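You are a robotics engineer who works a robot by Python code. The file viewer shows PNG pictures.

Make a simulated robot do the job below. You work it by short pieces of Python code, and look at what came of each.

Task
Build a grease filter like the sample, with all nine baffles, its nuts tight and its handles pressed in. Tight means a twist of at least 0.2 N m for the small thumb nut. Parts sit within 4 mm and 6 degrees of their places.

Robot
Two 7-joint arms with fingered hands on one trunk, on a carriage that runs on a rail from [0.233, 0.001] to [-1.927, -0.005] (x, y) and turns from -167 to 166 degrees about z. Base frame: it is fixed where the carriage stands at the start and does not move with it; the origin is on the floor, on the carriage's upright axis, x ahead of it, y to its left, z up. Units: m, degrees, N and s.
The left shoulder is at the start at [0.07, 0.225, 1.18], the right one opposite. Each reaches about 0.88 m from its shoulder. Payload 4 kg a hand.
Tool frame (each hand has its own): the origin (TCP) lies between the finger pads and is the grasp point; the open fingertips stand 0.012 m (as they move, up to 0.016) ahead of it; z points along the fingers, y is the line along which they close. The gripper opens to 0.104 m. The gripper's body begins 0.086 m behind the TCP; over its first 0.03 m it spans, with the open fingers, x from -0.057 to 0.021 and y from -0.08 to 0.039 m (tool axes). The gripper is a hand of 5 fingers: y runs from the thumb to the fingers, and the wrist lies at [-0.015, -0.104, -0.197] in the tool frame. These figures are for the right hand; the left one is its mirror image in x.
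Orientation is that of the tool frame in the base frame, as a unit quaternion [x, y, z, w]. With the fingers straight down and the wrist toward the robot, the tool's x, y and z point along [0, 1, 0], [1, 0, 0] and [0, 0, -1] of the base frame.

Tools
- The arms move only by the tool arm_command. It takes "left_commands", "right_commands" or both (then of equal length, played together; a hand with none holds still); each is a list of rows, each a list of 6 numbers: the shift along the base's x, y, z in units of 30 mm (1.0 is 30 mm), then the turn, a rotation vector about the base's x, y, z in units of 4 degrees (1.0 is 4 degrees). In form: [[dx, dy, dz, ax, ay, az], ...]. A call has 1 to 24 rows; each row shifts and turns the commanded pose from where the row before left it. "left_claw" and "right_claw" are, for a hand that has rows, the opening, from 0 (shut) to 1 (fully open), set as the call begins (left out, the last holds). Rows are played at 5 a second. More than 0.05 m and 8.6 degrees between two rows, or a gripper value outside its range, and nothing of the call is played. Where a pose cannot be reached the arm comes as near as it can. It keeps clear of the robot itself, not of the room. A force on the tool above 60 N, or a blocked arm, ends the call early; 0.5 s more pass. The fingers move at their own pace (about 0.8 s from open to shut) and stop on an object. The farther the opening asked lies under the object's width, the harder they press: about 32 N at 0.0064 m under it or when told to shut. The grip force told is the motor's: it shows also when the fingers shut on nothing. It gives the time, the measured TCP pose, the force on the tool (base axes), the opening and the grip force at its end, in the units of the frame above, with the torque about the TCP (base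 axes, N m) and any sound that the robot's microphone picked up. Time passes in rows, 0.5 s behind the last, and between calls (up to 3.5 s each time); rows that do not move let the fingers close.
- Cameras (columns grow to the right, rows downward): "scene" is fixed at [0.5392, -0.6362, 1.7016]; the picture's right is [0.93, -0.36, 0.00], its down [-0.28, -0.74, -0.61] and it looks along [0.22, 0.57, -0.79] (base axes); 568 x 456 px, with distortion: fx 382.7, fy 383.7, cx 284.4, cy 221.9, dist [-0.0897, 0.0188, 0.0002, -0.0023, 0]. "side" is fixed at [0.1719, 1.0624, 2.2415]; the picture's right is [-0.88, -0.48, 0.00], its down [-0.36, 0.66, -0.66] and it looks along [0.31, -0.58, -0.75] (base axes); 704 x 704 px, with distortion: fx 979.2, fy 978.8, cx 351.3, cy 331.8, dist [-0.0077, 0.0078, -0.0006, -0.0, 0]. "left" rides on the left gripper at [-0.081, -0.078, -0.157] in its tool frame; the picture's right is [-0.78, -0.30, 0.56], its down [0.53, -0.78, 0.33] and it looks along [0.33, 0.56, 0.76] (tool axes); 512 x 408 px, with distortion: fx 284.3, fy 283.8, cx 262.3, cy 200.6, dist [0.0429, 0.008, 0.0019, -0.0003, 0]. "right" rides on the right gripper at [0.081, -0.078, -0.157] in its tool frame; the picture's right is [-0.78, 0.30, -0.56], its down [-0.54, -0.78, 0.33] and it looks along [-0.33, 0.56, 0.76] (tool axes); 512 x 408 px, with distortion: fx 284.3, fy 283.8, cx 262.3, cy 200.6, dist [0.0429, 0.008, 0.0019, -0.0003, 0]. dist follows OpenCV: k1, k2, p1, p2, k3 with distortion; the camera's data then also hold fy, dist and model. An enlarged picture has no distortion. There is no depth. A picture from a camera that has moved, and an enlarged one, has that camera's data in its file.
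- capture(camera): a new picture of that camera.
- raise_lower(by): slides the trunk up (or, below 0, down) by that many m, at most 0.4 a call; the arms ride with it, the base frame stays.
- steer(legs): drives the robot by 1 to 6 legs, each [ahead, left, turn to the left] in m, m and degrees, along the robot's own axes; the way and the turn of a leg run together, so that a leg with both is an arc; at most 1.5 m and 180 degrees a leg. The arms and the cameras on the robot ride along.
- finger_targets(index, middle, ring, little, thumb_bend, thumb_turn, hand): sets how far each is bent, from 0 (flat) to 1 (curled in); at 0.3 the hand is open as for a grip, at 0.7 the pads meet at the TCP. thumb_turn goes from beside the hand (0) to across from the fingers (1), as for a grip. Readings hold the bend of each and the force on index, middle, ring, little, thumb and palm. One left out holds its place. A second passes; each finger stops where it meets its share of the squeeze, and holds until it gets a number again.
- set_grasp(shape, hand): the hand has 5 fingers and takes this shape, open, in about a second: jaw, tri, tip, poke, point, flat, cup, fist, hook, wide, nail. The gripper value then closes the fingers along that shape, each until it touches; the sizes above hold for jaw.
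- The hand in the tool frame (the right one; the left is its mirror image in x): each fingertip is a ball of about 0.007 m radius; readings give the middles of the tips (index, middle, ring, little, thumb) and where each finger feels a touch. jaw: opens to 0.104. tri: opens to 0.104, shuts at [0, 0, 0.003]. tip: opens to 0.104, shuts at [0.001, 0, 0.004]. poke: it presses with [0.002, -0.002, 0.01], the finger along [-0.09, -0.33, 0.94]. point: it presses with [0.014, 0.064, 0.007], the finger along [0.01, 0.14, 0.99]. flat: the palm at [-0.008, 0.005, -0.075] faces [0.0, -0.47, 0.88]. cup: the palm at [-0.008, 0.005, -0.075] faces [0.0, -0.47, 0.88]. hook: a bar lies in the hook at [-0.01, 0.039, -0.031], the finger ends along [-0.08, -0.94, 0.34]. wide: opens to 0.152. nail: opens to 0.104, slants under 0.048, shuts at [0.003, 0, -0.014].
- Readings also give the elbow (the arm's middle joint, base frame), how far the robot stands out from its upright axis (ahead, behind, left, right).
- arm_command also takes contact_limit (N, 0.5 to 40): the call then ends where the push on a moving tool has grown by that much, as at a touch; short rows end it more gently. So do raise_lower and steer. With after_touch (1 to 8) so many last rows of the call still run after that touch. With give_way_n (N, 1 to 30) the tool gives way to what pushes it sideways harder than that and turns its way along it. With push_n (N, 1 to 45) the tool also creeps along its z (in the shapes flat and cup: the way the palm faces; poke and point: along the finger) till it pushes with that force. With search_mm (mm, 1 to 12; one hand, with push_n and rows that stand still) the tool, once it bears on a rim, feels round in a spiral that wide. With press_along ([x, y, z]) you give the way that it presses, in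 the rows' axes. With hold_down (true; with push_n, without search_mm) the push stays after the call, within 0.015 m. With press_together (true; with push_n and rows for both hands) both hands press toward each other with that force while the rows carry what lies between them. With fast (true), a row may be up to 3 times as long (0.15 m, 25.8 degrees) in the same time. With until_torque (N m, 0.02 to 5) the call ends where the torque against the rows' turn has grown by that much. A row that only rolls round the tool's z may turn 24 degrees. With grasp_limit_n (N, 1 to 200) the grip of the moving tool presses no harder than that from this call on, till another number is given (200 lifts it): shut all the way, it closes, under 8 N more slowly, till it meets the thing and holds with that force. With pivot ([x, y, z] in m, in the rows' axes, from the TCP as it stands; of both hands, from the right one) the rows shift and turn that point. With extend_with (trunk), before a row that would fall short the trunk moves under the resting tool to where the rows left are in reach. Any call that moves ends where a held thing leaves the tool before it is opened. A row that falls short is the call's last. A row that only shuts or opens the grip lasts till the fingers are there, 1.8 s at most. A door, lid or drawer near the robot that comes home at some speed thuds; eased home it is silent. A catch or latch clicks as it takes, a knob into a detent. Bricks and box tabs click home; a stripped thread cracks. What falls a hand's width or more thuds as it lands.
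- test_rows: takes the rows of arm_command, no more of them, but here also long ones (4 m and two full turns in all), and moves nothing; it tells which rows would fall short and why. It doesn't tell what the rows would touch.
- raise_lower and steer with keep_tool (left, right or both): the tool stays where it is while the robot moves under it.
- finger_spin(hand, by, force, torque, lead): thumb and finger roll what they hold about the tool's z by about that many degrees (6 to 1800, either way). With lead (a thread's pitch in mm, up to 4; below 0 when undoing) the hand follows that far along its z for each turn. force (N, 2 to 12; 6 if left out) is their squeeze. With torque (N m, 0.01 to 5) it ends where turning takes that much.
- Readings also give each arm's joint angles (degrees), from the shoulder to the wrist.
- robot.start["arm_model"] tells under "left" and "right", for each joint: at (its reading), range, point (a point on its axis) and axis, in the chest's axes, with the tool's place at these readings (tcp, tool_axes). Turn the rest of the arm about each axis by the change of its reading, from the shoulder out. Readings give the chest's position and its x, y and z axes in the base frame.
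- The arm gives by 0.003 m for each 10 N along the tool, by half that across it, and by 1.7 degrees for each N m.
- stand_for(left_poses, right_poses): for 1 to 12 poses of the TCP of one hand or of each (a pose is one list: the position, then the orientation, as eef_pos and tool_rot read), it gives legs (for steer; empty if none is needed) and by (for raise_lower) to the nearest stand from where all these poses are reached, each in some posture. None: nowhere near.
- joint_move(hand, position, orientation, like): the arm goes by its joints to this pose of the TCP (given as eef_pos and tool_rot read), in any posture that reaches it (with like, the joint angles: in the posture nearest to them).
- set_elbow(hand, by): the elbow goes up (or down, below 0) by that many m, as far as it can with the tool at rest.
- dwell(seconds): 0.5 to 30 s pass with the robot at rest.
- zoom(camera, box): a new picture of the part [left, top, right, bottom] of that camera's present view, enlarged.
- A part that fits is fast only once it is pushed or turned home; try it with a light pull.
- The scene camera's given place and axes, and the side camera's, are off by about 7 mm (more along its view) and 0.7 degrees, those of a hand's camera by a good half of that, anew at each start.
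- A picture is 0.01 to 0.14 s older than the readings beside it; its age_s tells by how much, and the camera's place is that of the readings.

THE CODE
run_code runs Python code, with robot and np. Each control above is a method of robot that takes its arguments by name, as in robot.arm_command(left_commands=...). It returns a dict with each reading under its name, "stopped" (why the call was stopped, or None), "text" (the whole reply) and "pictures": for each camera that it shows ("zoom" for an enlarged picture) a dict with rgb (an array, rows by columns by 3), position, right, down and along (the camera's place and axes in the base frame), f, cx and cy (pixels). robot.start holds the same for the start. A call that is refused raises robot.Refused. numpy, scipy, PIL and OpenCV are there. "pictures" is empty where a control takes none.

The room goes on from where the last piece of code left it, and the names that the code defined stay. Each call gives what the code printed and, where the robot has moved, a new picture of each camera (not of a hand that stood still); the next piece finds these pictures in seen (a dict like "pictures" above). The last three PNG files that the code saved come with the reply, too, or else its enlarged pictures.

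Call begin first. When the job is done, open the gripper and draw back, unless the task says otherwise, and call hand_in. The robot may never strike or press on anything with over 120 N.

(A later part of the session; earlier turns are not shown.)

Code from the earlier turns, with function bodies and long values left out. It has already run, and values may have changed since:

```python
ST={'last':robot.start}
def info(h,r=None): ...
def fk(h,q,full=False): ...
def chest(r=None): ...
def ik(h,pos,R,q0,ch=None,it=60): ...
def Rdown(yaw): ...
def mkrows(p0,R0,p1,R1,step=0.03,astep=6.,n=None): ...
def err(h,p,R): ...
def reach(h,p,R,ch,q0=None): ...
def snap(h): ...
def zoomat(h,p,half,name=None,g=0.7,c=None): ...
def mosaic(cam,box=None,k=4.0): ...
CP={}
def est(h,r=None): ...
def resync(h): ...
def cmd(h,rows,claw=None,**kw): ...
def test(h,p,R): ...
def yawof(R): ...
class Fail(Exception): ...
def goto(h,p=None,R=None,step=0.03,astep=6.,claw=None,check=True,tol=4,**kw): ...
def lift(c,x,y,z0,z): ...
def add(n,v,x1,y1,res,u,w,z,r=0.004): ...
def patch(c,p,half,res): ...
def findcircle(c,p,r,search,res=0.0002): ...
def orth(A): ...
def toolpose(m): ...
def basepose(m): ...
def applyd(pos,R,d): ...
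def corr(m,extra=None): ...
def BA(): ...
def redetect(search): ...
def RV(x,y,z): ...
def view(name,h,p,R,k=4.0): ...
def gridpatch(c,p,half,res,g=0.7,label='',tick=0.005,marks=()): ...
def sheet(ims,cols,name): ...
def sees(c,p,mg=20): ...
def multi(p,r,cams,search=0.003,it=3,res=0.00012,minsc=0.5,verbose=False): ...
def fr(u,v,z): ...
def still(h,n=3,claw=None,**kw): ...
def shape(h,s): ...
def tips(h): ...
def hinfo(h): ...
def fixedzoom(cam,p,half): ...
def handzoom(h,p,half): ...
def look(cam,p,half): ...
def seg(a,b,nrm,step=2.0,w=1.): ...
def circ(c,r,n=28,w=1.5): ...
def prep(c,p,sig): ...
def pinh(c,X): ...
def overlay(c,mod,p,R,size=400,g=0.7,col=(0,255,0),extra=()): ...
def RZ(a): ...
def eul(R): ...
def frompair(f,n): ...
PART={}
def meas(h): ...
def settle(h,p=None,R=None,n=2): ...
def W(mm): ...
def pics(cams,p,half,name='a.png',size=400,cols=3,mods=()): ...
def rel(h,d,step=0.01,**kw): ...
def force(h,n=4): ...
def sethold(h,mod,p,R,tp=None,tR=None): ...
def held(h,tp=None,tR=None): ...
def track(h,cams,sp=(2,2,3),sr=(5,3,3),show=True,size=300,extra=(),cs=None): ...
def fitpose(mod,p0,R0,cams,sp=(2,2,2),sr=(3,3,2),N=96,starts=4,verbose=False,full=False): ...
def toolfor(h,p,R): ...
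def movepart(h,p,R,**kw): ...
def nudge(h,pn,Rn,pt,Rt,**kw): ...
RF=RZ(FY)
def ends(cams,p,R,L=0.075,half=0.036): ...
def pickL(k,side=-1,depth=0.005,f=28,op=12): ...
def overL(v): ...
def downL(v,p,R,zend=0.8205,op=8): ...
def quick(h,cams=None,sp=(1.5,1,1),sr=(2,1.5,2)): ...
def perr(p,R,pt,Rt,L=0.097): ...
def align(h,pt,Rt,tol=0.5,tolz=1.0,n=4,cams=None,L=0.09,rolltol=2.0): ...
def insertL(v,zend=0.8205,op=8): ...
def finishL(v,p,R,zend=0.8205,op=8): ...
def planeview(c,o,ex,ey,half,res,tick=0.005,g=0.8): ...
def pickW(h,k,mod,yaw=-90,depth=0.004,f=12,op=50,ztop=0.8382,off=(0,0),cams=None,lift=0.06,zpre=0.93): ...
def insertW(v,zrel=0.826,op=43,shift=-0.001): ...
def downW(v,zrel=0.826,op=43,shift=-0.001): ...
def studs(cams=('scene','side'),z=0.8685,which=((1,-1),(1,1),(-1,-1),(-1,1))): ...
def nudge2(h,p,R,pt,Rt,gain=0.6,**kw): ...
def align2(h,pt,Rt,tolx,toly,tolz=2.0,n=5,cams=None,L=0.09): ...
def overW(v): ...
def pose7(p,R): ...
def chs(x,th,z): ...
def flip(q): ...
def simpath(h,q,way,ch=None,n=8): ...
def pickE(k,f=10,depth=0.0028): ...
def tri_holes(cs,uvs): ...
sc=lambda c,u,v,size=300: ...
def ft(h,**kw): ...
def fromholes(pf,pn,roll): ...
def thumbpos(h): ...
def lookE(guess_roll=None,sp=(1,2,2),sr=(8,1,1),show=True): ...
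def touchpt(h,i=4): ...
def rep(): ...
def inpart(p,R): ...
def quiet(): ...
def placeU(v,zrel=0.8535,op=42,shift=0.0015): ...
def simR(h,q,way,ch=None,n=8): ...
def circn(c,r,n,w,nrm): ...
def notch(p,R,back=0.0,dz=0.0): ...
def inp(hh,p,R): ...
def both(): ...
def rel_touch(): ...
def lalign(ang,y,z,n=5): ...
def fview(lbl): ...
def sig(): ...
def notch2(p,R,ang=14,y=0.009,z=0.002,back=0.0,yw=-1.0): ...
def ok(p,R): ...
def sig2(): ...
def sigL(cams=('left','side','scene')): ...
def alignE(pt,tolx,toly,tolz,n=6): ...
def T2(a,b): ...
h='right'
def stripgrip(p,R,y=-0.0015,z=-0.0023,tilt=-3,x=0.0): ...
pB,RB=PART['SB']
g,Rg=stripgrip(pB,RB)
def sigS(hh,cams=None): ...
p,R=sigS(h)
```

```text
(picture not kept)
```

```python
movepart(h,[0.78,-0.10,0.89],RZ(135),step=0.012,astep=3.5)
movepart(h,[0.72,-0.06,0.89],RZ(180),step=0.012,astep=3.5); still(h,2); p,R=sigS(h)
movepart(h,[0.66,-0.03,0.89],RZ(230),step=0.012,astep=3.5)
RSN=RF*RZ(270); movepart(h,fr(-0.088,0,0.889),RSN,step=0.012,astep=3.5); still(h,3); info(h)
p,R,cs=track(h,['right','side','scene'],sp=(1.5,1.5,2),sr=(3,2,2),size=280); inp(h,p,R); print(perr(p,R,fr(-0.088,0,0.889),RSN,0.135).round(1))
```

```text
996.7 [ 0.7209 -0.06    0.8898] [  0.84  -0.46 179.3 ] [[8.2, -17.5, -1.7], [-8.8, -17.8, -1.8], [-0.8, 16.0, -2.7]] ang [-3.   1.5  1. ] ff [4.5, 6.4, 0.0, 0.1, 10.9, 0.0] [0.8 1.2 1.3 0.5 1.1]
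right t 1003.6 pos [ 0.6124 -0.0091  0.8896] F [-0.3, 0.1, -0.1] T [0.0, -0.01, 0.02] w 0.0194 gf 12.0 J [75.4, 22.9, -82.0, 95.4, 116.5, -100.8, -100.4] stop None
  fit d [-0.13 -0.34  0.11 -0.59  0.63  0.36] sc [1350, 1350, 1349, 1349] q [('ri', 1.07), ('si', 1.43), ('si', 0.54), ('sc', 0.15), ('sc', 0.69)]
  part at [ 0.6126 -0.0085  0.8888] [ -0.62   0.81 -89.53]
right tips in part [[8.3, -17.2, -1.9], [-8.7, -17.4, -2.2], [-0.3, 16.3, -2.5]] touch [[7.6, -12.8, -1.5], [-7.3, -12.3, -2.0], [-1.5, 11.2, -2.6]] ff [4.3, 6.7, 0.0, 0.1, 11.0, 0.0]
[[-1.3 -0.3  1.7]
 [ 0.2 -0.3 -2.1]]
at 1004 s; pictures: scene, right, side, a.png
```

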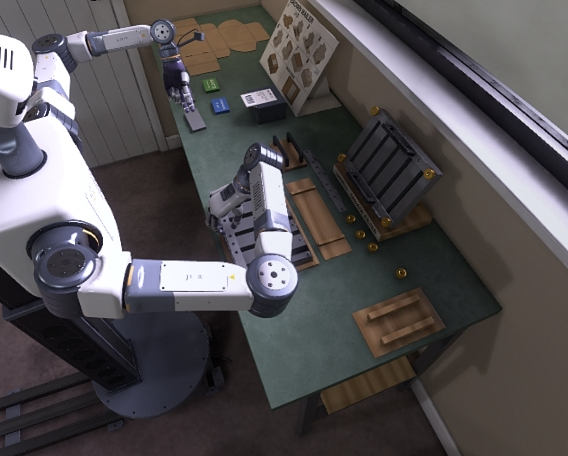

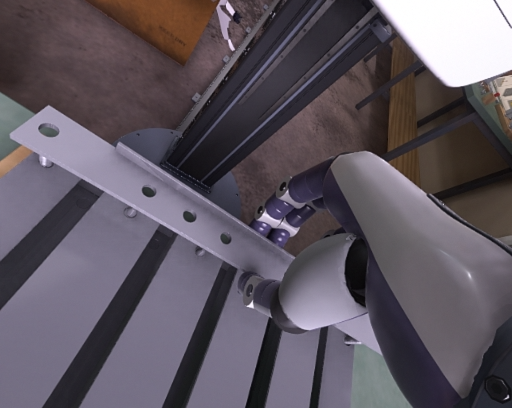

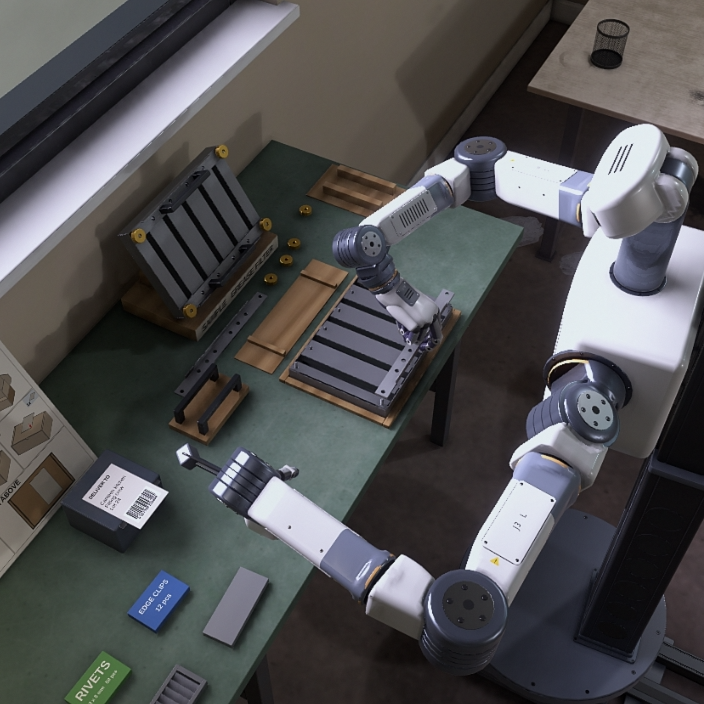

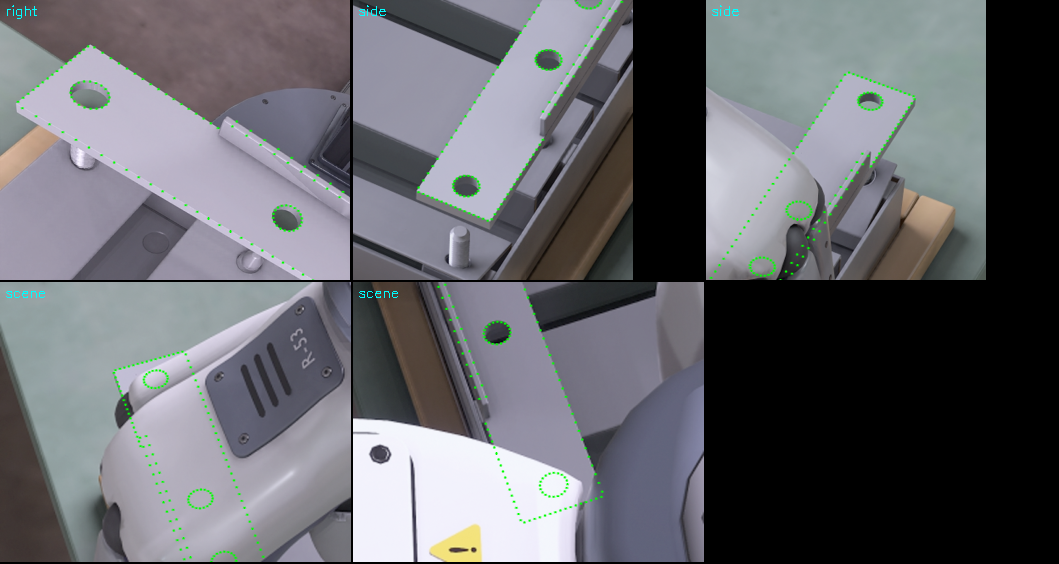

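```python
def alignS(hh,pt,Rt,tolx,toly,tolz,n=7,cams=None):
    for i in range(n):
        p,R,q=quick(hh,cams or [hh,'side','scene']); e=perr(p,R,pt,Rt,0.135); print('  align z%.4f'%pt[2],e.round(1).tolist(),'roll %.1f'%eul(R)[0],q.round(1))
        if (np.abs(e).max(0)<[tolx,toly,tolz]).all(): return p,R
        if i<n-1: nudge2(hh,p,R,pt,Rt,1.0 if np.abs(e).max()>3 else 0.75,astep=1.5,step=0.005); still(hh,2)
    quiet(); raise Fail('unsteady')
p,R=alignS(h,fr(-0.088,0,0.8755),RSN,0.65,0.6,1.2)
r=nudge2(h,p,R,fr(-0.088,0,0.8675),RSN,step=0.0015,contact_limit=2); still(h,2); info(h)
p,R,cs=track(h,['right','side','scene'],sp=(1,1,1.5),sr=(2,1.5,1),size=280); print(perr(p,R,fr(-0.088,0,0.8675),RSN,0.135).round(1))
```

```text
align z0.8755 [[-1.3, -0.3, 15.2], [0.2, -0.3, 11.4]] roll -0.7 [1.1 1.4 0.5 0.2 0.7]
  align z0.8755 [[-0.9, -0.1, 0.4], [1.0, -0.1, -1.0]] roll 0.5 [0.9 1.3 0.3 0.2 0.6]
  align z0.8755 [[-0.2, -0.0, 0.2], [-0.3, -0.0, -0.7]] roll -0.2 [0.8 1.3 0.3 0.1 0.5]
right t 1008.4 pos [ 0.6131 -0.0097  0.8696] F [-0.5, -0.1, -0.6] T [-0.01, -0.02, -0.01] w 0.0194 gf 11.6 J [74.7, 22.5, -84.3, 94.4, 114.9, -99.3, -101.0] stop None
  fit d [-0.18  0.47 -1.57 -0.3  -0.58 -0.2 ] sc [1234, 1234, 1234, 1234] q [('ri', 0.99), ('si', 1.38), ('si', 0.59), ('sc', 0.16), ('sc', 0.33)]
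  part at [ 0.6133 -0.0097  0.8668] [ -0.53  -0.36 -90.07]
[[ 0.6 -1.5 -1.6]
 [-0.4 -1.5  0.1]]
at 1008 s; pictures: scene, right, side, a.png
```

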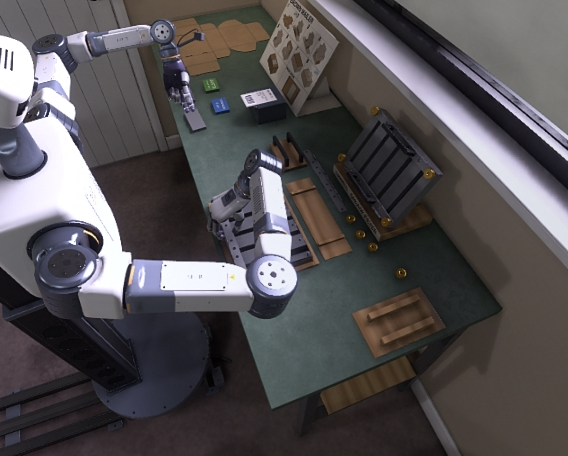

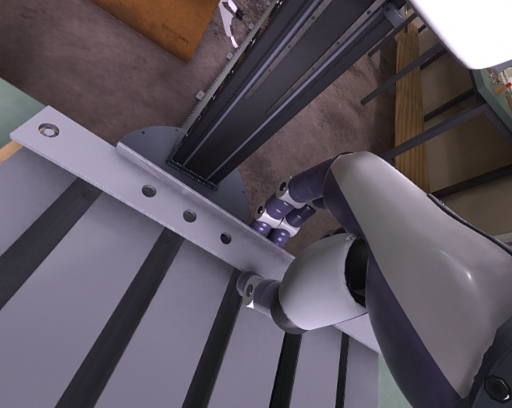

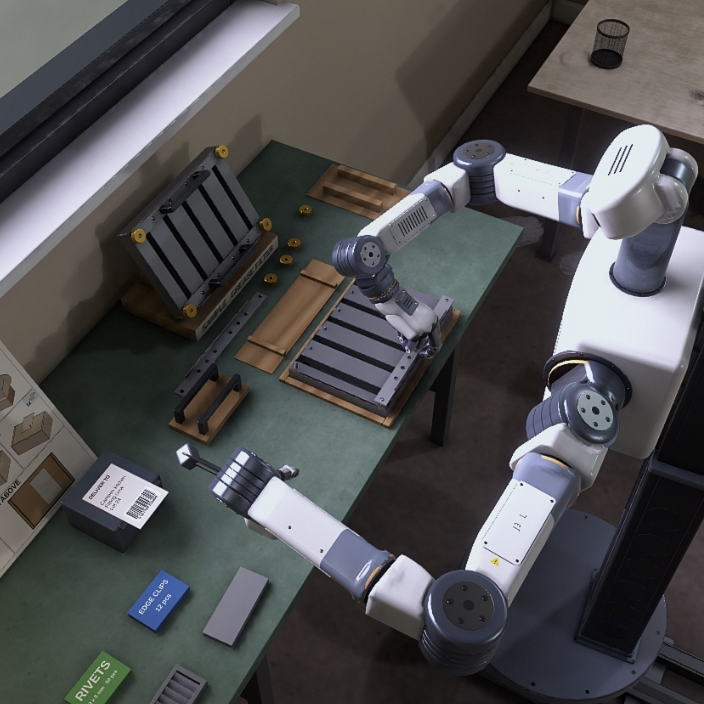

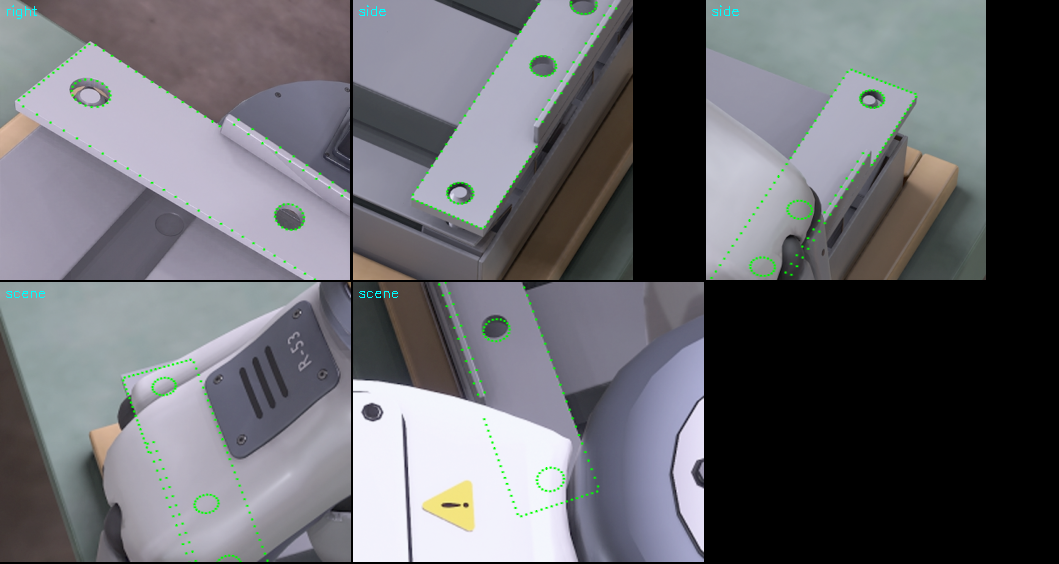

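```python
r=rel(h,[0,0,-0.009],0.0015,contact_limit=2); still(h,1); info(h); hinfo(h)
p,R,q=quick(h,['right','side']); print(perr(p,R,fr(-0.088,0,0.8555),RSN,0.135).round(1),eul(R))
still(h,5,W(31)); hinfo(h); info(h)
r=rel(h,[0,0,0.022],0.004,contact_limit=2); rel(h,[0,0,0.05],0.015)
goto(h,[0.66,-0.20,0.96],Rdown(120),step=0.03,astep=6)
p0=fr(-0.088,0,0.856); cs=ends(['side','scene','right'],p0,RSN,0.115); p,R=fitpose('S',p0,RSN,cs,(1,1,1.5),(3,1,.5),verbose=True); print(perr(p,R,fr(-0.088,0,0.8555),RSN,0.135).round(1),eul(R))
sheet([overlay(c,'S',p,R,300) for c in cs],3,'a.png')
```

```text
right t 1010.5 pos [ 0.6123 -0.0093  0.8604] F [0.5, 0.0, 0.0] T [-0.02, -0.01, 0.05] w 0.0183 gf 12.7 J [73.8, 22.4, -84.7, 94.0, 114.0, -98.9, -101.6] stop None
tri w 0.0183 gf 12.7 bend [0.62, 0.63, 1.0, 1.0, 0.63, 1.0] ff [4.1, 6.7, 0.1, 0.0, 11.0, 0.0] tips [[8.9, 17.0, 4.5], [-8.0, 17.4, 3.4], [-25.6, -4.8, -66.2], [-37.0, -5.3, -71.0], [0.0, -16.6, 3.3]]
[[ 0.1 -0.9  2.5]
 [-1.4 -0.9  3.4]] [ -0.31  -0.18 -90.16]
tri w 0.031 gf 0.1 bend [0.57, 0.58, 0.95, 0.96, 0.58, 1.0] ff [0.0, 0.0, 0.0, 0.1, 0.0, 0.0] tips [[9.0, 22.7, 3.8], [-8.2, 23.3, 4.5], [-25.5, -7.0, -55.6], [-37.5, -7.6, -62.9], [-0.2, -24.2, 3.0]]
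right t 1012.3 pos [ 0.6122 -0.0093  0.8605] F [0.2, 0.2, 0.8] T [0.02, -0.03, -0.04] w 0.031 gf 0.1 J [73.8, 22.4, -84.7, 94.1, 114.0, -98.9, -101.6] stop None
  fit d [ 0.13 -0.79  3.17 -0.66 -0.1  -0.02] sc [2341, 2342, 2343, 2340] q [('si', 1.11), ('si', 1.07), ('sc', 0.43), ('sc', 0.46), ('ri', 1.01), ('ri', 1.05)]
[[-0.7 -0.1  3.4]
 [-0.8 -0.1  3.9]] [ -0.66  -0.1  -89.87]
at 1018 s; pictures: scene, right, side, a.png
```

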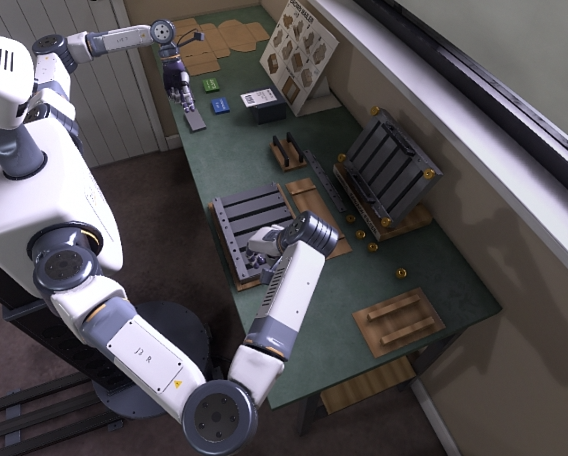

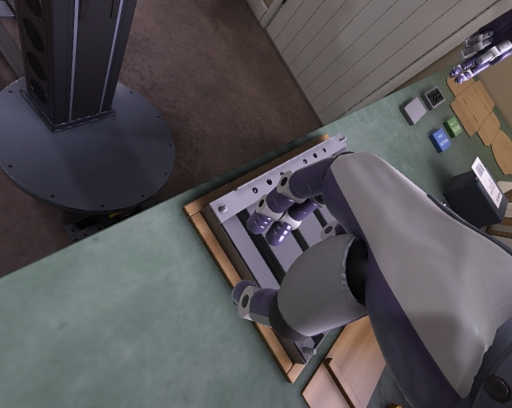

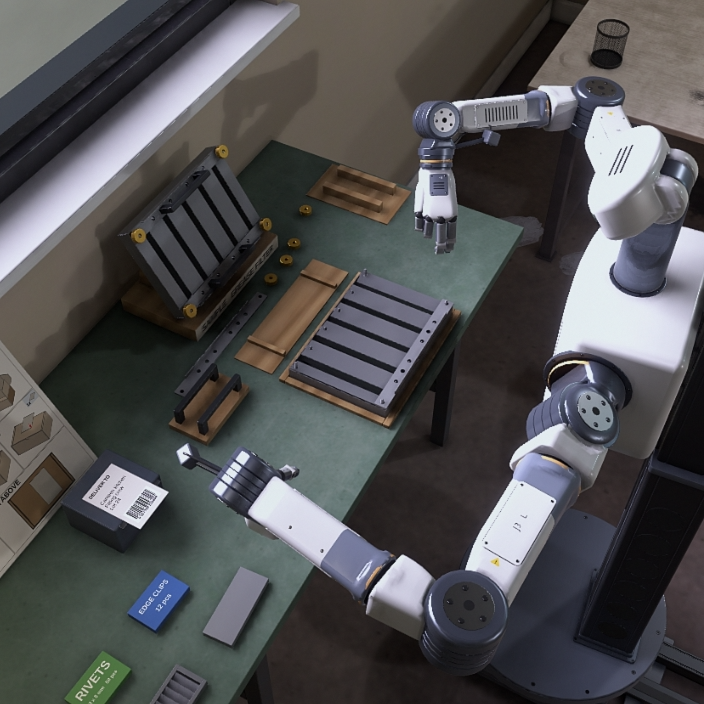

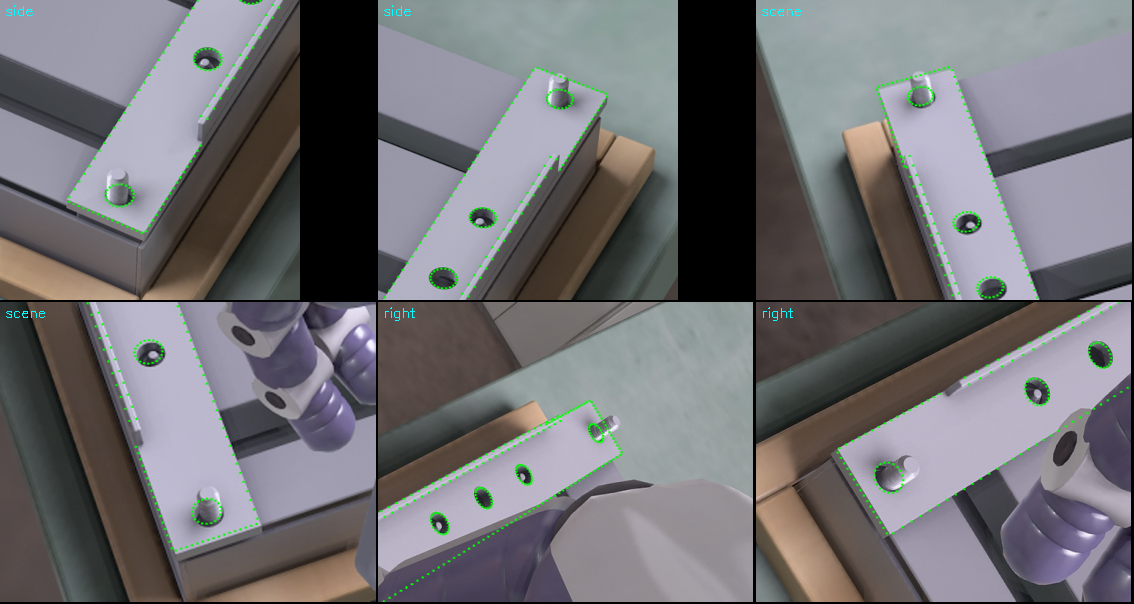

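```python
qL=np.array(ST['last']['left_joint angles']); print(qL)
way=[tuple(CP['left']),([0.75,0.33,0.97],Rdown(45)),([0.90,0.22,0.95],Rdown(0)),([0.968,0.18,0.835],Rdown(0)),([0.968,0.25,0.835],Rdown(0)),([0.88,0.0,0.89],Rdown(0)),([0.789,-0.008,0.86],Rdown(0))]
for o in simR('left',qL,way): print(o)
print('flipped')
q0,e=ik('left',[0.6,0.53,1.1],RV(-60,0,0)*Rdown(90),qL,None,200); print(q0.round(),e)
for o in simR('left',flip(qL),way[1:]): print(o)
print(robot.stand_for(right_poses=[pose7([0.968,0.21,0.835],Rdown(0)),pose7([0.88,0,0.89],Rdown(0))])['text'])
```

```text
[ 116.8   85.4 -112.8   99.9  -64.5   89.3  -80.2]
(array([ 86.,  85., -80., 100., -67.,  92., -79.]), 0.0)
(array([ 105.,   54., -104.,  113., -119.,   91.,  -80.]), 0.0)
(array([  96.,   35.,  -99.,   82., -112.,   59., -129.]), 0.0)
(array([  85.,   18., -103.,   55., -112.,   46., -134.]), 0.0)
(array([  85.,   24., -102.,   55., -108.,   44., -143.]), 0.0)
(array([  93.,    6., -105.,   74., -120.,   63., -106.]), 0.0)
(array([  93.,   10., -108.,   95., -128.,   69.,  -88.]), 0.0)
flipped
[112.  83. -89.  77. -68. 115. -91.] 0.0015655119646121936
(array([100.,  54., -98., 113.,  59., -94.,  98.]), 0.0)
(array([ 85.,  35., -82.,  82.,  60., -68.,  46.]), 0.0)
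(array([ 72.,  17., -74.,  55.,  49., -58.,  37.]), 0.0)
(array([ 69.,  23., -66.,  55.,  49., -57.,  28.]), 0.0)
(array([ 76.,   7., -78.,  74.,  41., -77.,  62.]), 0.0)
(array([ 76.,  13., -89.,  95.,  40., -82.,  80.]), 0.0)
legs: [[0.0, 0.0, 60.0]]
by: 0.0
at 1018 s; pictures: scene, side
```

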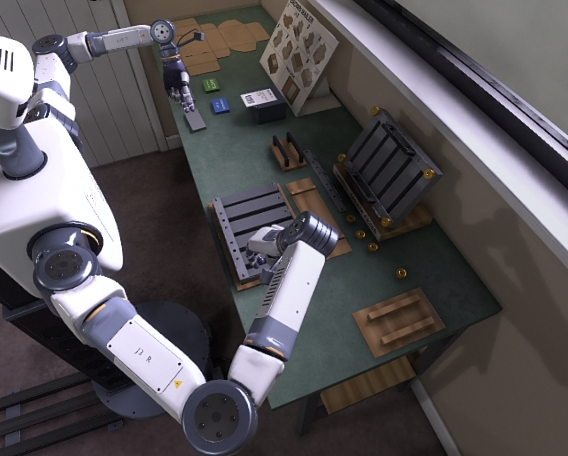

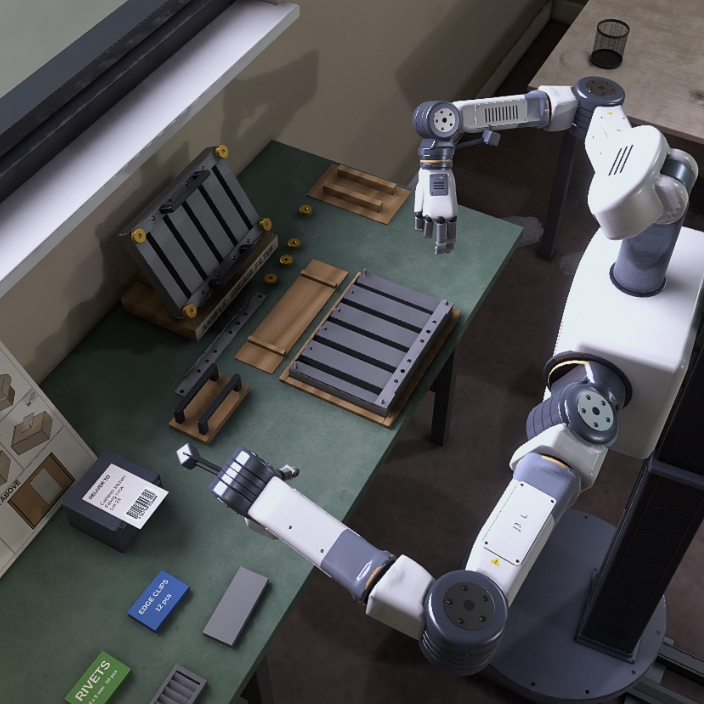

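```python
goto('right',[0.66,-0.36,0.98],Rdown(60),step=0.04,astep=7)
L='left'; h=L; resync(L); pA,RA=PART['SA']; RA=RZ(90.14); pA=np.array([0.9568,0.1204,0.8241]); PART['SA']=(pA,RA)
def lipgrip(p,R,x=0.0,z=0.0095,tilt=3):
    Rg=R*RV(tilt,0,0)*Rdown(-90); return p+R.apply([x,-0.011,z])-Rg.apply([0,-0.006,0.0027])-R.apply([0,-0.006,0])*1.0,Rg
g,Rg=lipgrip(pA,RA,0.067); print(g,np.degrees((Rg*Rdown(0).inv()).as_rotvec()))
goto(L,[0.75,0.33,0.98],Rdown(45),step=0.04,astep=7,claw=W(12),grasp_limit_n=10); goto(L,[0.90,0.22,0.95],Rdown(0),step=0.03,astep=6)
goto(L,g+[0,0,0.075],Rg,step=0.02); r=goto(L,g+[0,0,0.02],Rg,step=0.008,contact_limit=2); print(settle(L,n=1)); inp(L,pA,RA); info(L)
cs=pics(['left','side','scene'],g+[0,0,0.03],0.075,mods=[('S',pA,RA,(0,255,0))],size=450)
```

```text
goto off by [-2.5 -3.8 -0.9] [ 0.11 -0.03  0.09]
[0.9678 0.1874 0.836 ] [-0.0037  3.      0.14  ]
(array([-0.3702,  1.8933,  0.7018]), array([0.2975, 0.156 , 0.0297]))
left tips in part [[60.8, -23.4, 27.2], [77.5, -23.4, 27.4], [69.2, 3.6, 30.3]] touch [None, None, None] ff [0.0, 0.1, 0.0, 0.0, 0.0, 0.0]
left t 1030.5 pos [0.9673 0.1895 0.8565] F [-0.5, 0.7, 0.2] T [0.0, -0.03, -0.01] w 0.0121 gf 0.2 J [90.6, 16.4, -110.2, 52.9, -99.8, 46.7, -138.8] stop None
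at 1031 s; pictures: scene, right, left, side, a.png
```

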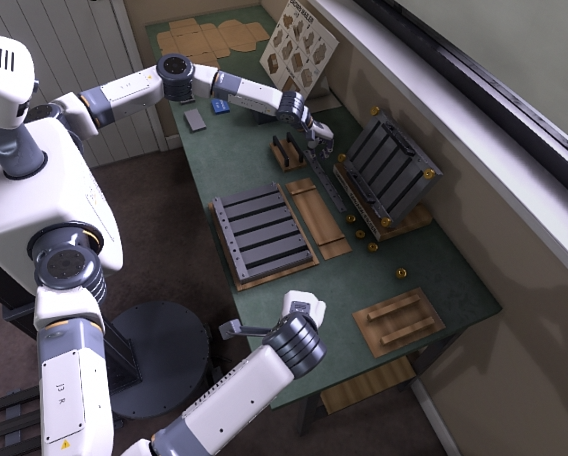

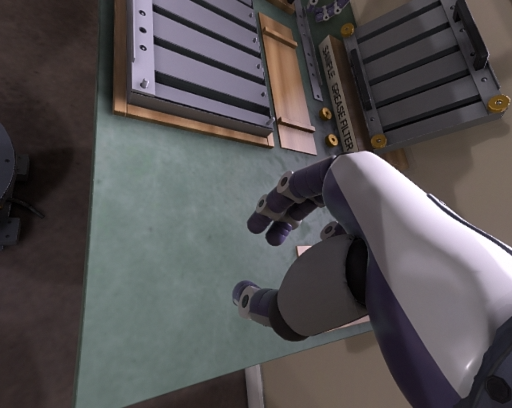

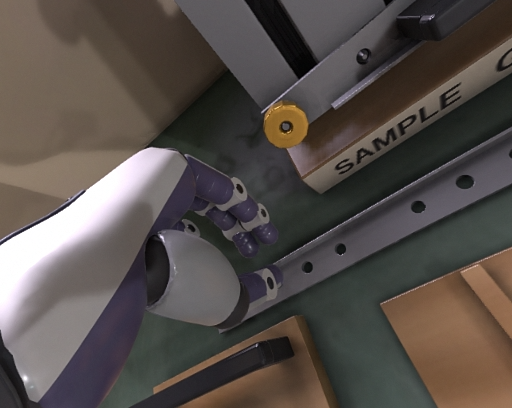

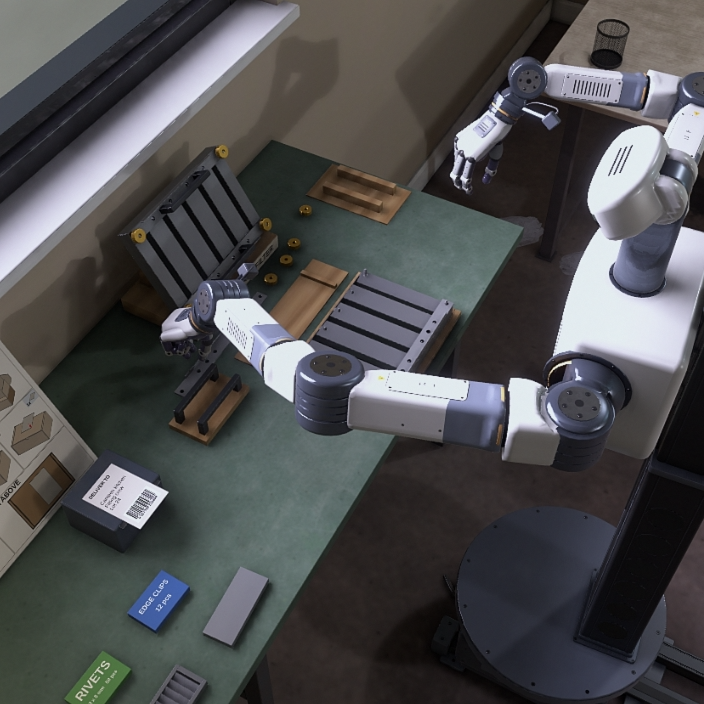

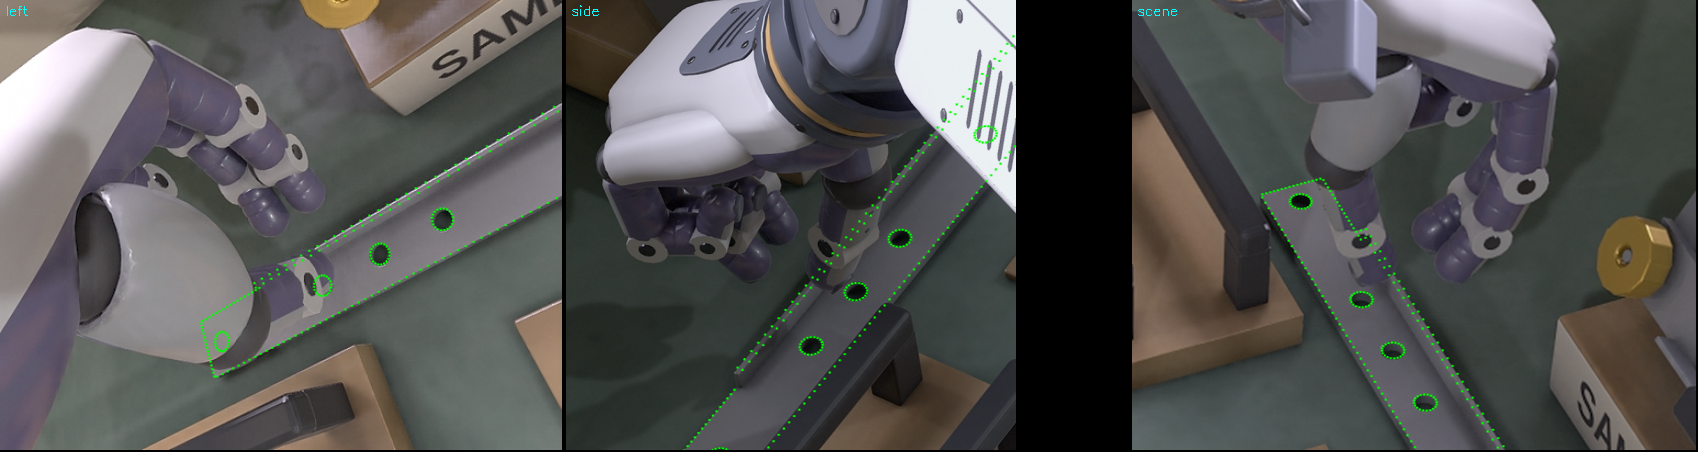

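```python
r=goto(L,g+[0,0,0.003],Rg,step=0.005,contact_limit=2)
r=goto(L,g+[0,0,-0.003],Rg,step=0.001,contact_limit=1.5); still(L,2); info(L); inp(L,pA,RA)
sethold(L,'S',pA,RA)
still(L,6,0.0,grasp_limit_n=10); inp(L,pA,RA); info(L)
rel(L,[0,0,0.0015],0.001)
r=rel(L,[0.001,0.056,0],0.005,contact_limit=4); still(L,2); info(L)
p,R,cs=track(L,['left','side','scene'],sp=(2,2,1.5),sr=(4,1.5,2),size=280); inp(L,p,R)
```

```text
STOPPED stopped in row 7 (left hand): the force on the tool changed by as much as was asked; the commanded pose now lies on the row's line, as far along as the tool got
left t 1034.2 pos [0.9674 0.1877 0.8356] F [0.6, -0.1, 1.1] T [-0.01, 0.03, 0.02] w 0.0106 gf 0.1 J [88.6, 15.6, -110.6, 51.4, -100.6, 45.0, -138.6] stop None
left tips in part [[59.3, -23.7, 7.0], [76.0, -23.7, 7.2], [67.6, 3.3, 10.0]] touch [None, None, [64.2, 6.9, -0.6]] ff [0.0, 0.0, 0.0, 0.0, 1.5, 0.1]
left tips in part [[57.3, -16.1, 7.9], [76.0, -16.3, 8.2], [66.8, -4.3, 9.3]] touch [[58.2, -12.0, 7.9], [75.8, -12.3, 7.5], [67.2, -10.0, 8.4]] ff [4.4, 5.0, 0.0, 0.0, 9.6, 0.0]
left t 1035.8 pos [0.9672 0.1869 0.8353] F [0.6, -0.6, 1.9] T [0.02, -0.02, -0.05] w 0.0001 gf 10.2 J [88.6, 15.6, -110.6, 51.4, -100.6, 45.0, -138.5] stop None
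left t 1039.7 pos [0.968  0.2456 0.8379] F [0.8, -0.7, 0.1] T [-0.01, -0.01, 0.0] w 0.0001 gf 10.0 J [88.1, 21.0, -109.2, 51.1, -98.0, 43.7, -145.8] stop None
  fit d [-0.58 -2.24 -1.14 -0.2   0.02  1.75] sc [1626, 1626, 1625, 1626] q [('le', 0.72), ('si', 0.49), ('si', 0.95), ('sc', 1.07), ('sc', 0.8)]
  part at [0.9597 0.177  0.824 ] [-0.14  0.01 91.76]
left tips in part [[57.9, -15.7, 9.1], [76.6, -16.5, 9.4], [67.7, -4.2, 10.6]] touch [[58.2, -12.1, 9.5], [76.4, -12.2, 8.5], [67.9, -9.9, 9.6]] ff [4.6, 4.6, 0.0, 0.1, 9.0, 0.0]
at 1040 s; pictures: scene, left, side, a.png
```

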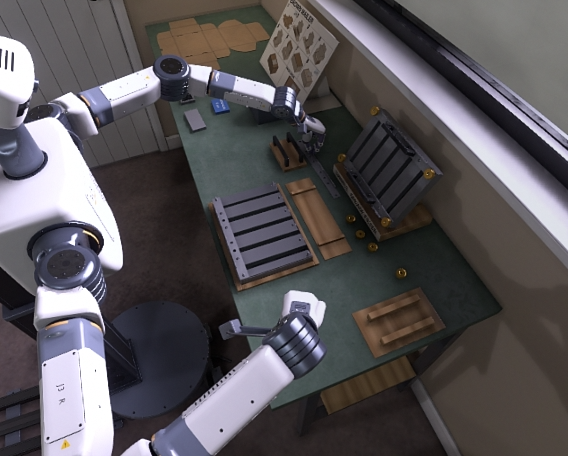

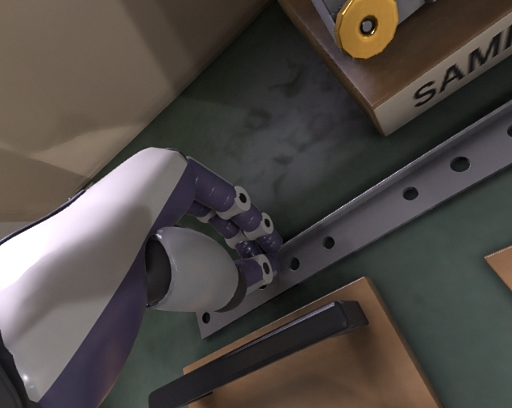

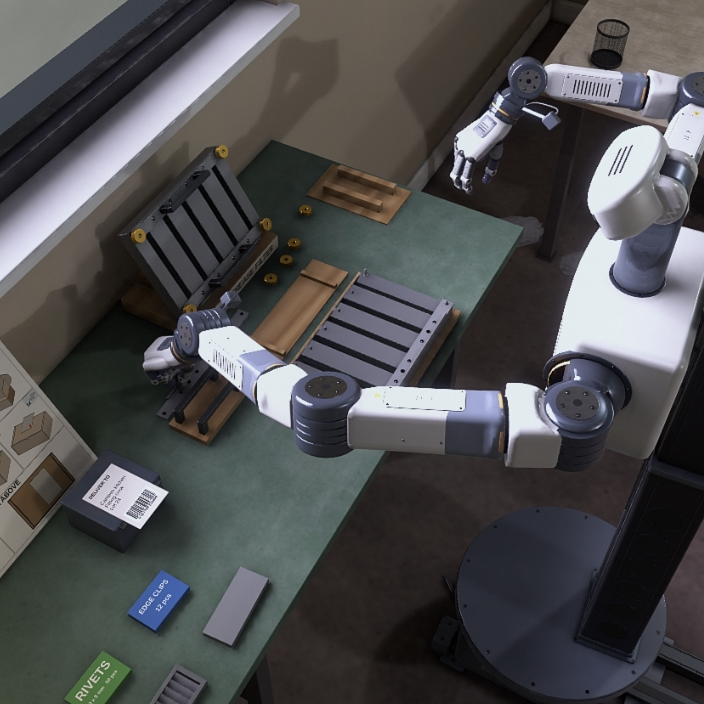

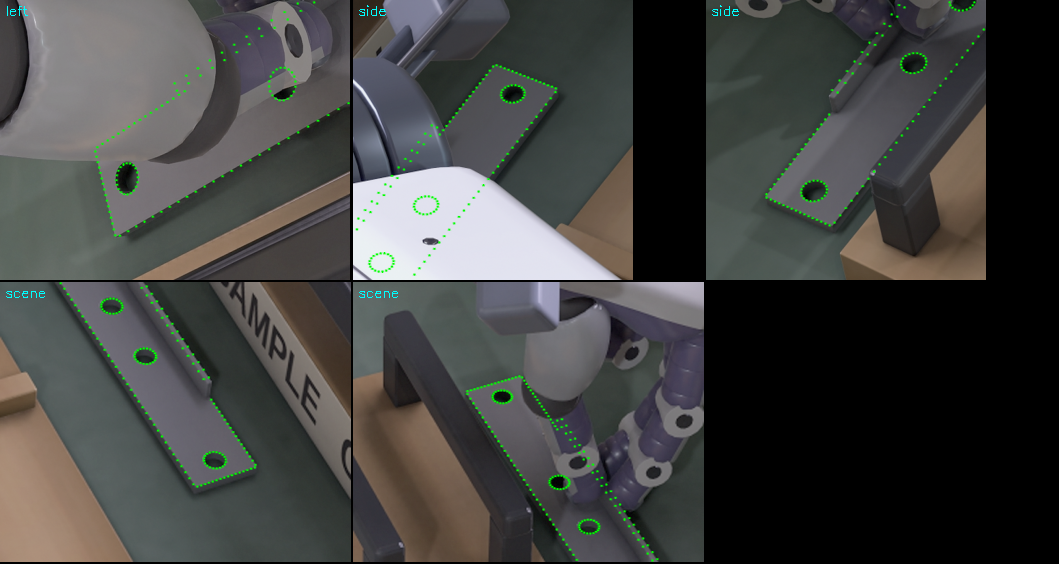

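```python
still(L,4,W(12)); rel(L,[0,0,0.022],0.008)
pA,RA=p.copy(),RZ(eul(R)[2]); pA[2]=0.8241
g,Rg=lipgrip(pA,RA,0.0,tilt=2); r=goto(L,g+[0,0,0.02],Rg,step=0.012,contact_limit=2); print(settle(L,n=2))
cs=ends(['left','side','scene'],pA,RA,0.115); pA,RA=fitpose('S',pA,RA,cs,(1,1,.3),(.5,.2,1),verbose=True); PART['SA']=(pA,RA); print(pA,eul(RA))
g,Rg=lipgrip(pA,RA,0.0,tilt=2)
r=goto(L,g+[0,0,0.003],Rg,step=0.005,contact_limit=2)
r=goto(L,g+[0,0,-0.003],Rg,step=0.001,contact_limit=1.5); still(L,2); info(L); inp(L,pA,RA)
sethold(L,'S',pA,RA)
still(L,6,0.0,grasp_limit_n=14); inp(L,pA,RA); info(L)
rel(L,[0,0,0.011],0.002); still(L,2); info(L)
p,R,cs=track(L,['left','side','scene'],sp=(2,2,3),sr=(6,2,2),size=280); inp(L,p,R)
```

```text
(array([-0.6737, -0.3532,  0.6351]), array([-0.1183,  0.2088, -0.0705]))
  fit d [-0.24  0.37 -0.01 -0.65  0.05  0.13] sc [1896, 1895, 1896, 1895] q [('le', 0.82), ('si', 0.47), ('si', 1.1), ('sc', 1.06), ('sc', 1.02)]
[0.9594 0.1768 0.8241] [-0.65  0.06 91.89]
STOPPED stopped in row 7 (left hand): the force on the tool changed by as much as was asked; the commanded pose now lies on the row's line, as far along as the tool got
left t 1051.8 pos [0.9698 0.1776 0.8358] F [-0.6, 0.6, 0.3] T [-0.03, -0.02, 0.01] w 0.013 gf 0.1 J [88.6, 14.8, -110.9, 52.3, -104.2, 44.7, -133.2] stop None
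left tips in part [[-8.8, -24.5, 8.1], [9.5, -24.2, 7.6], [1.2, 3.3, 9.5]] touch [None, None, [-3.0, 6.1, 0.3]] ff [0.1, 0.0, 0.0, 0.1, 0.3, 0.0]
left tips in part [[-8.7, -15.2, 8.4], [9.2, -14.5, 8.1], [0.9, -4.7, 8.9]] touch [[-8.1, -11.6, 8.7], [8.6, -10.4, 8.9], [1.0, -8.8, 8.4]] ff [6.5, 6.3, 0.0, 0.0, 12.4, 0.0]
left t 1053.6 pos [0.9699 0.1776 0.8363] F [0.4, -0.2, 2.1] T [0.01, -0.03, 0.0] w 0.0 gf 14.0 J [88.6, 14.8, -110.9, 52.3, -104.2, 44.7, -133.2] stop None
left t 1055.6 pos [0.9702 0.1767 0.8464] F [0.0, -0.2, 1.5] T [0.0, 0.0, 0.0] w 0.0 gf 14.3 J [89.6, 15.2, -110.6, 53.2, -103.9, 45.6, -133.3] stop None
  fit d [  0.86   2.23 -10.2    0.04  -0.06  -0.82] sc [1805, 1805, 1804, 1806] q [('le', 1.02), ('si', 0.19), ('si', 1.09), ('sc', 0.99), ('sc', 1.05)]
  part at [0.9572 0.177  0.824 ] [-0.61 -0.01 91.1 ]
left tips in part [[-6.8, -16.1, 18.6], [9.4, -15.7, 18.8], [0.2, -10.6, 20.1]] touch [None, None, None] ff [0.0, 0.0, 0.0, 0.0, 0.1, 0.0]
at 1056 s; pictures: scene, left, side, a.png
```

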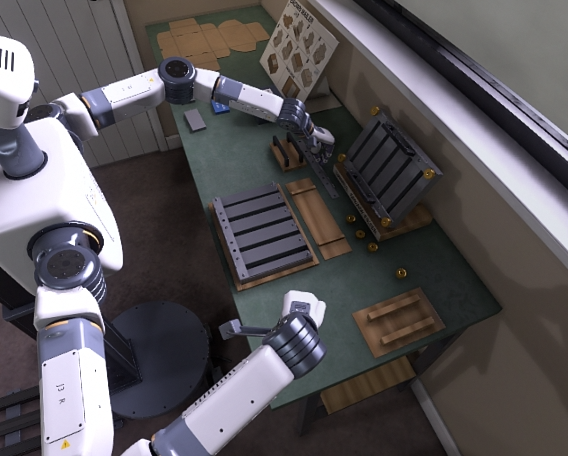

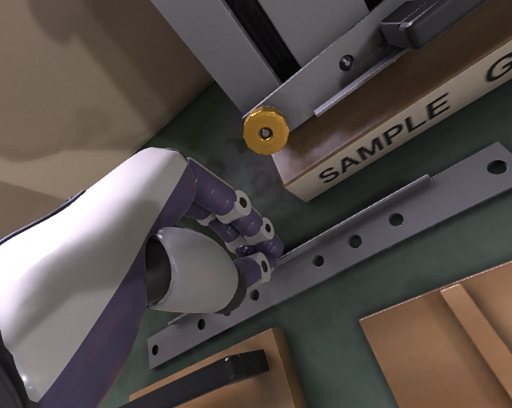

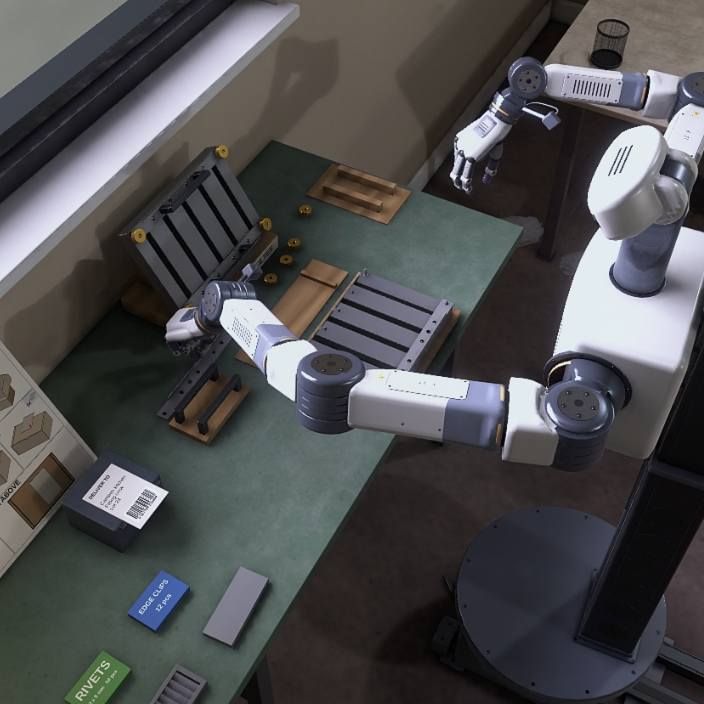

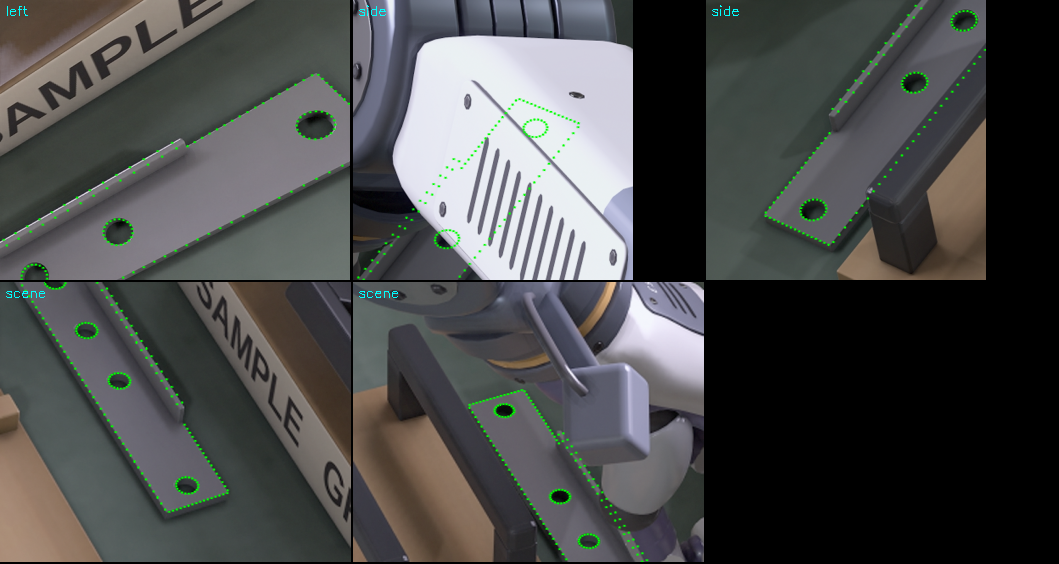

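```python
def trylip(tilt,f,lift=0.008):
    global pA,RA
    still(L,3,W(12)); cs=ends(['left','side','scene'],PART['SA'][0],PART['SA'][1],0.115)
    pA,RA=fitpose('S',*PART['SA'],cs,(1.5,2,.3),(.5,.2,1.5)); RA=RZ(eul(RA)[2]); pA[2]=0.8241; PART['SA']=(pA,RA); print(pA,eul(RA))
    g,Rg=lipgrip(pA,RA,0.0,tilt=tilt)
    goto(L,g+[0,0,0.014],Rg,step=0.005,astep=3,contact_limit=2); print(settle(L,n=1))
    goto(L,g+[0,0,0.003],Rg,step=0.005,contact_limit=2)
    r=goto(L,g+[0,0,-0.005],Rg,step=0.001,contact_limit=1.5); still(L,2); inp(L,pA,RA)
    sethold(L,'S',pA,RA); rel(L,[0,0,-0.0004],0.001,check=False)
    still(L,6,0.0,grasp_limit_n=f); inp(L,pA,RA); info(L)
    for i in range(int(lift/0.002)):
        rel(L,[0,0,0.002],0.002,check=False); ff=ST['last']['left_finger forces']
        if ff[4]<1: still(L,3,W(12)); print('slipped at',i); return None
    still(L,3); p,R=sigS(L); rel_touch(); return p,R
PART['SA']=(p,RZ(91.1)); out=trylip(11,10); quiet()
```

```text
[0.9573 0.177  0.8241] [ 0.    0.   91.11]
(array([0.2435, 0.6205, 0.7834]), array([ 0.3716,  0.0726, -0.3721]))
STOPPED stopped in row 6 (left hand): the force on the tool changed by as much as was asked; the commanded pose now lies on the row's line, as far along as the tool got
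left tips in part [[-8.3, -24.0, 4.7], [10.0, -24.4, 4.6], [0.7, 1.9, 11.5]] touch [None, None, None] ff [0.4, 0.0, 0.1, 0.0, 0.0, 0.0]
left tips in part [[-7.8, -17.3, 6.1], [8.4, -18.2, 6.5], [0.1, -5.0, 9.3]] touch [[-8.3, -12.2, 7.0], [9.1, -12.6, 8.1], [0.8, -9.8, 8.8]] ff [3.5, 4.8, 0.0, 0.0, 9.4, 0.0]
left t 1065.7 pos [0.9697 0.1775 0.8354] F [-0.2, -0.1, 1.1] T [-0.03, -0.03, 0.0] w 0.0004 gf 10.2 J [85.8, 7.7, -105.2, 34.9, -91.6, 54.1, -152.7] stop None
1069.4 [0.9574 0.1765 0.8315] [ 2.61 -0.98 93.42] [[-7.5, -17.0, 6.2], [8.2, -18.0, 5.9], [0.5, -4.4, 8.2]] ang [ 8.5  0.3 -2.7] ff [3.6, 4.9, 0.0, 0.0, 8.9, 0.0] [1.2 0.3 1.2 1.  1.1]
touch-tip [[-1.6, -5.1, 1.0], [0.2, -5.4, -0.2], [0.3, 4.7, -0.9]] bend [0.7, 0.7, 1.0, 1.0, 0.7, 1.0] ff [3.6, 4.9, 0.0, 0.0, 8.9, 0.0]
at 1069 s; pictures: scene, left, side, a.png
```

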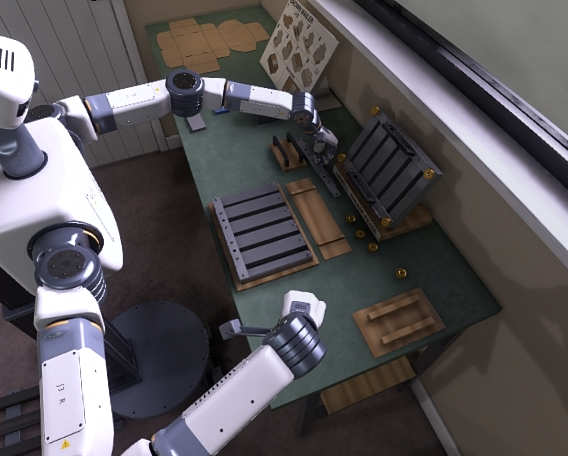

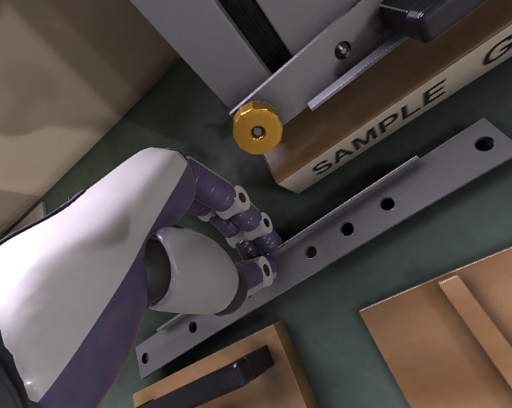

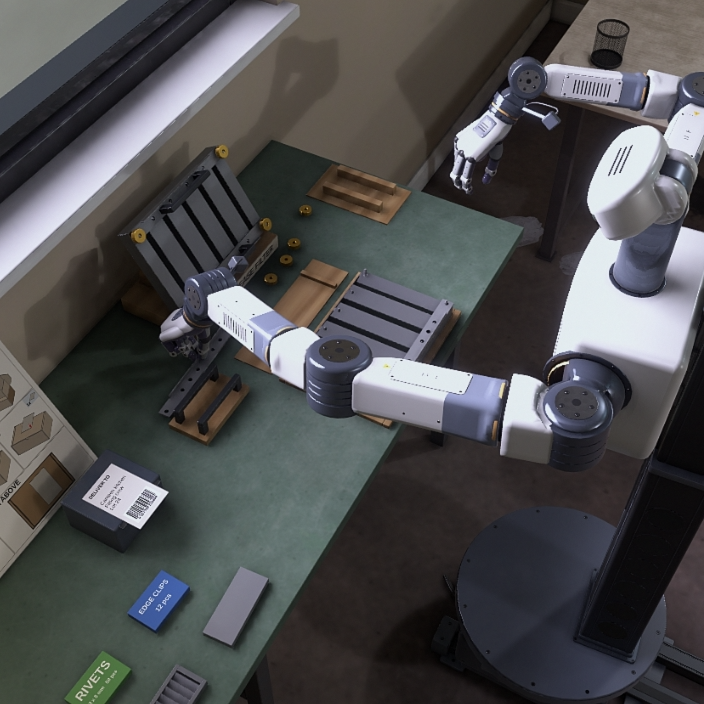

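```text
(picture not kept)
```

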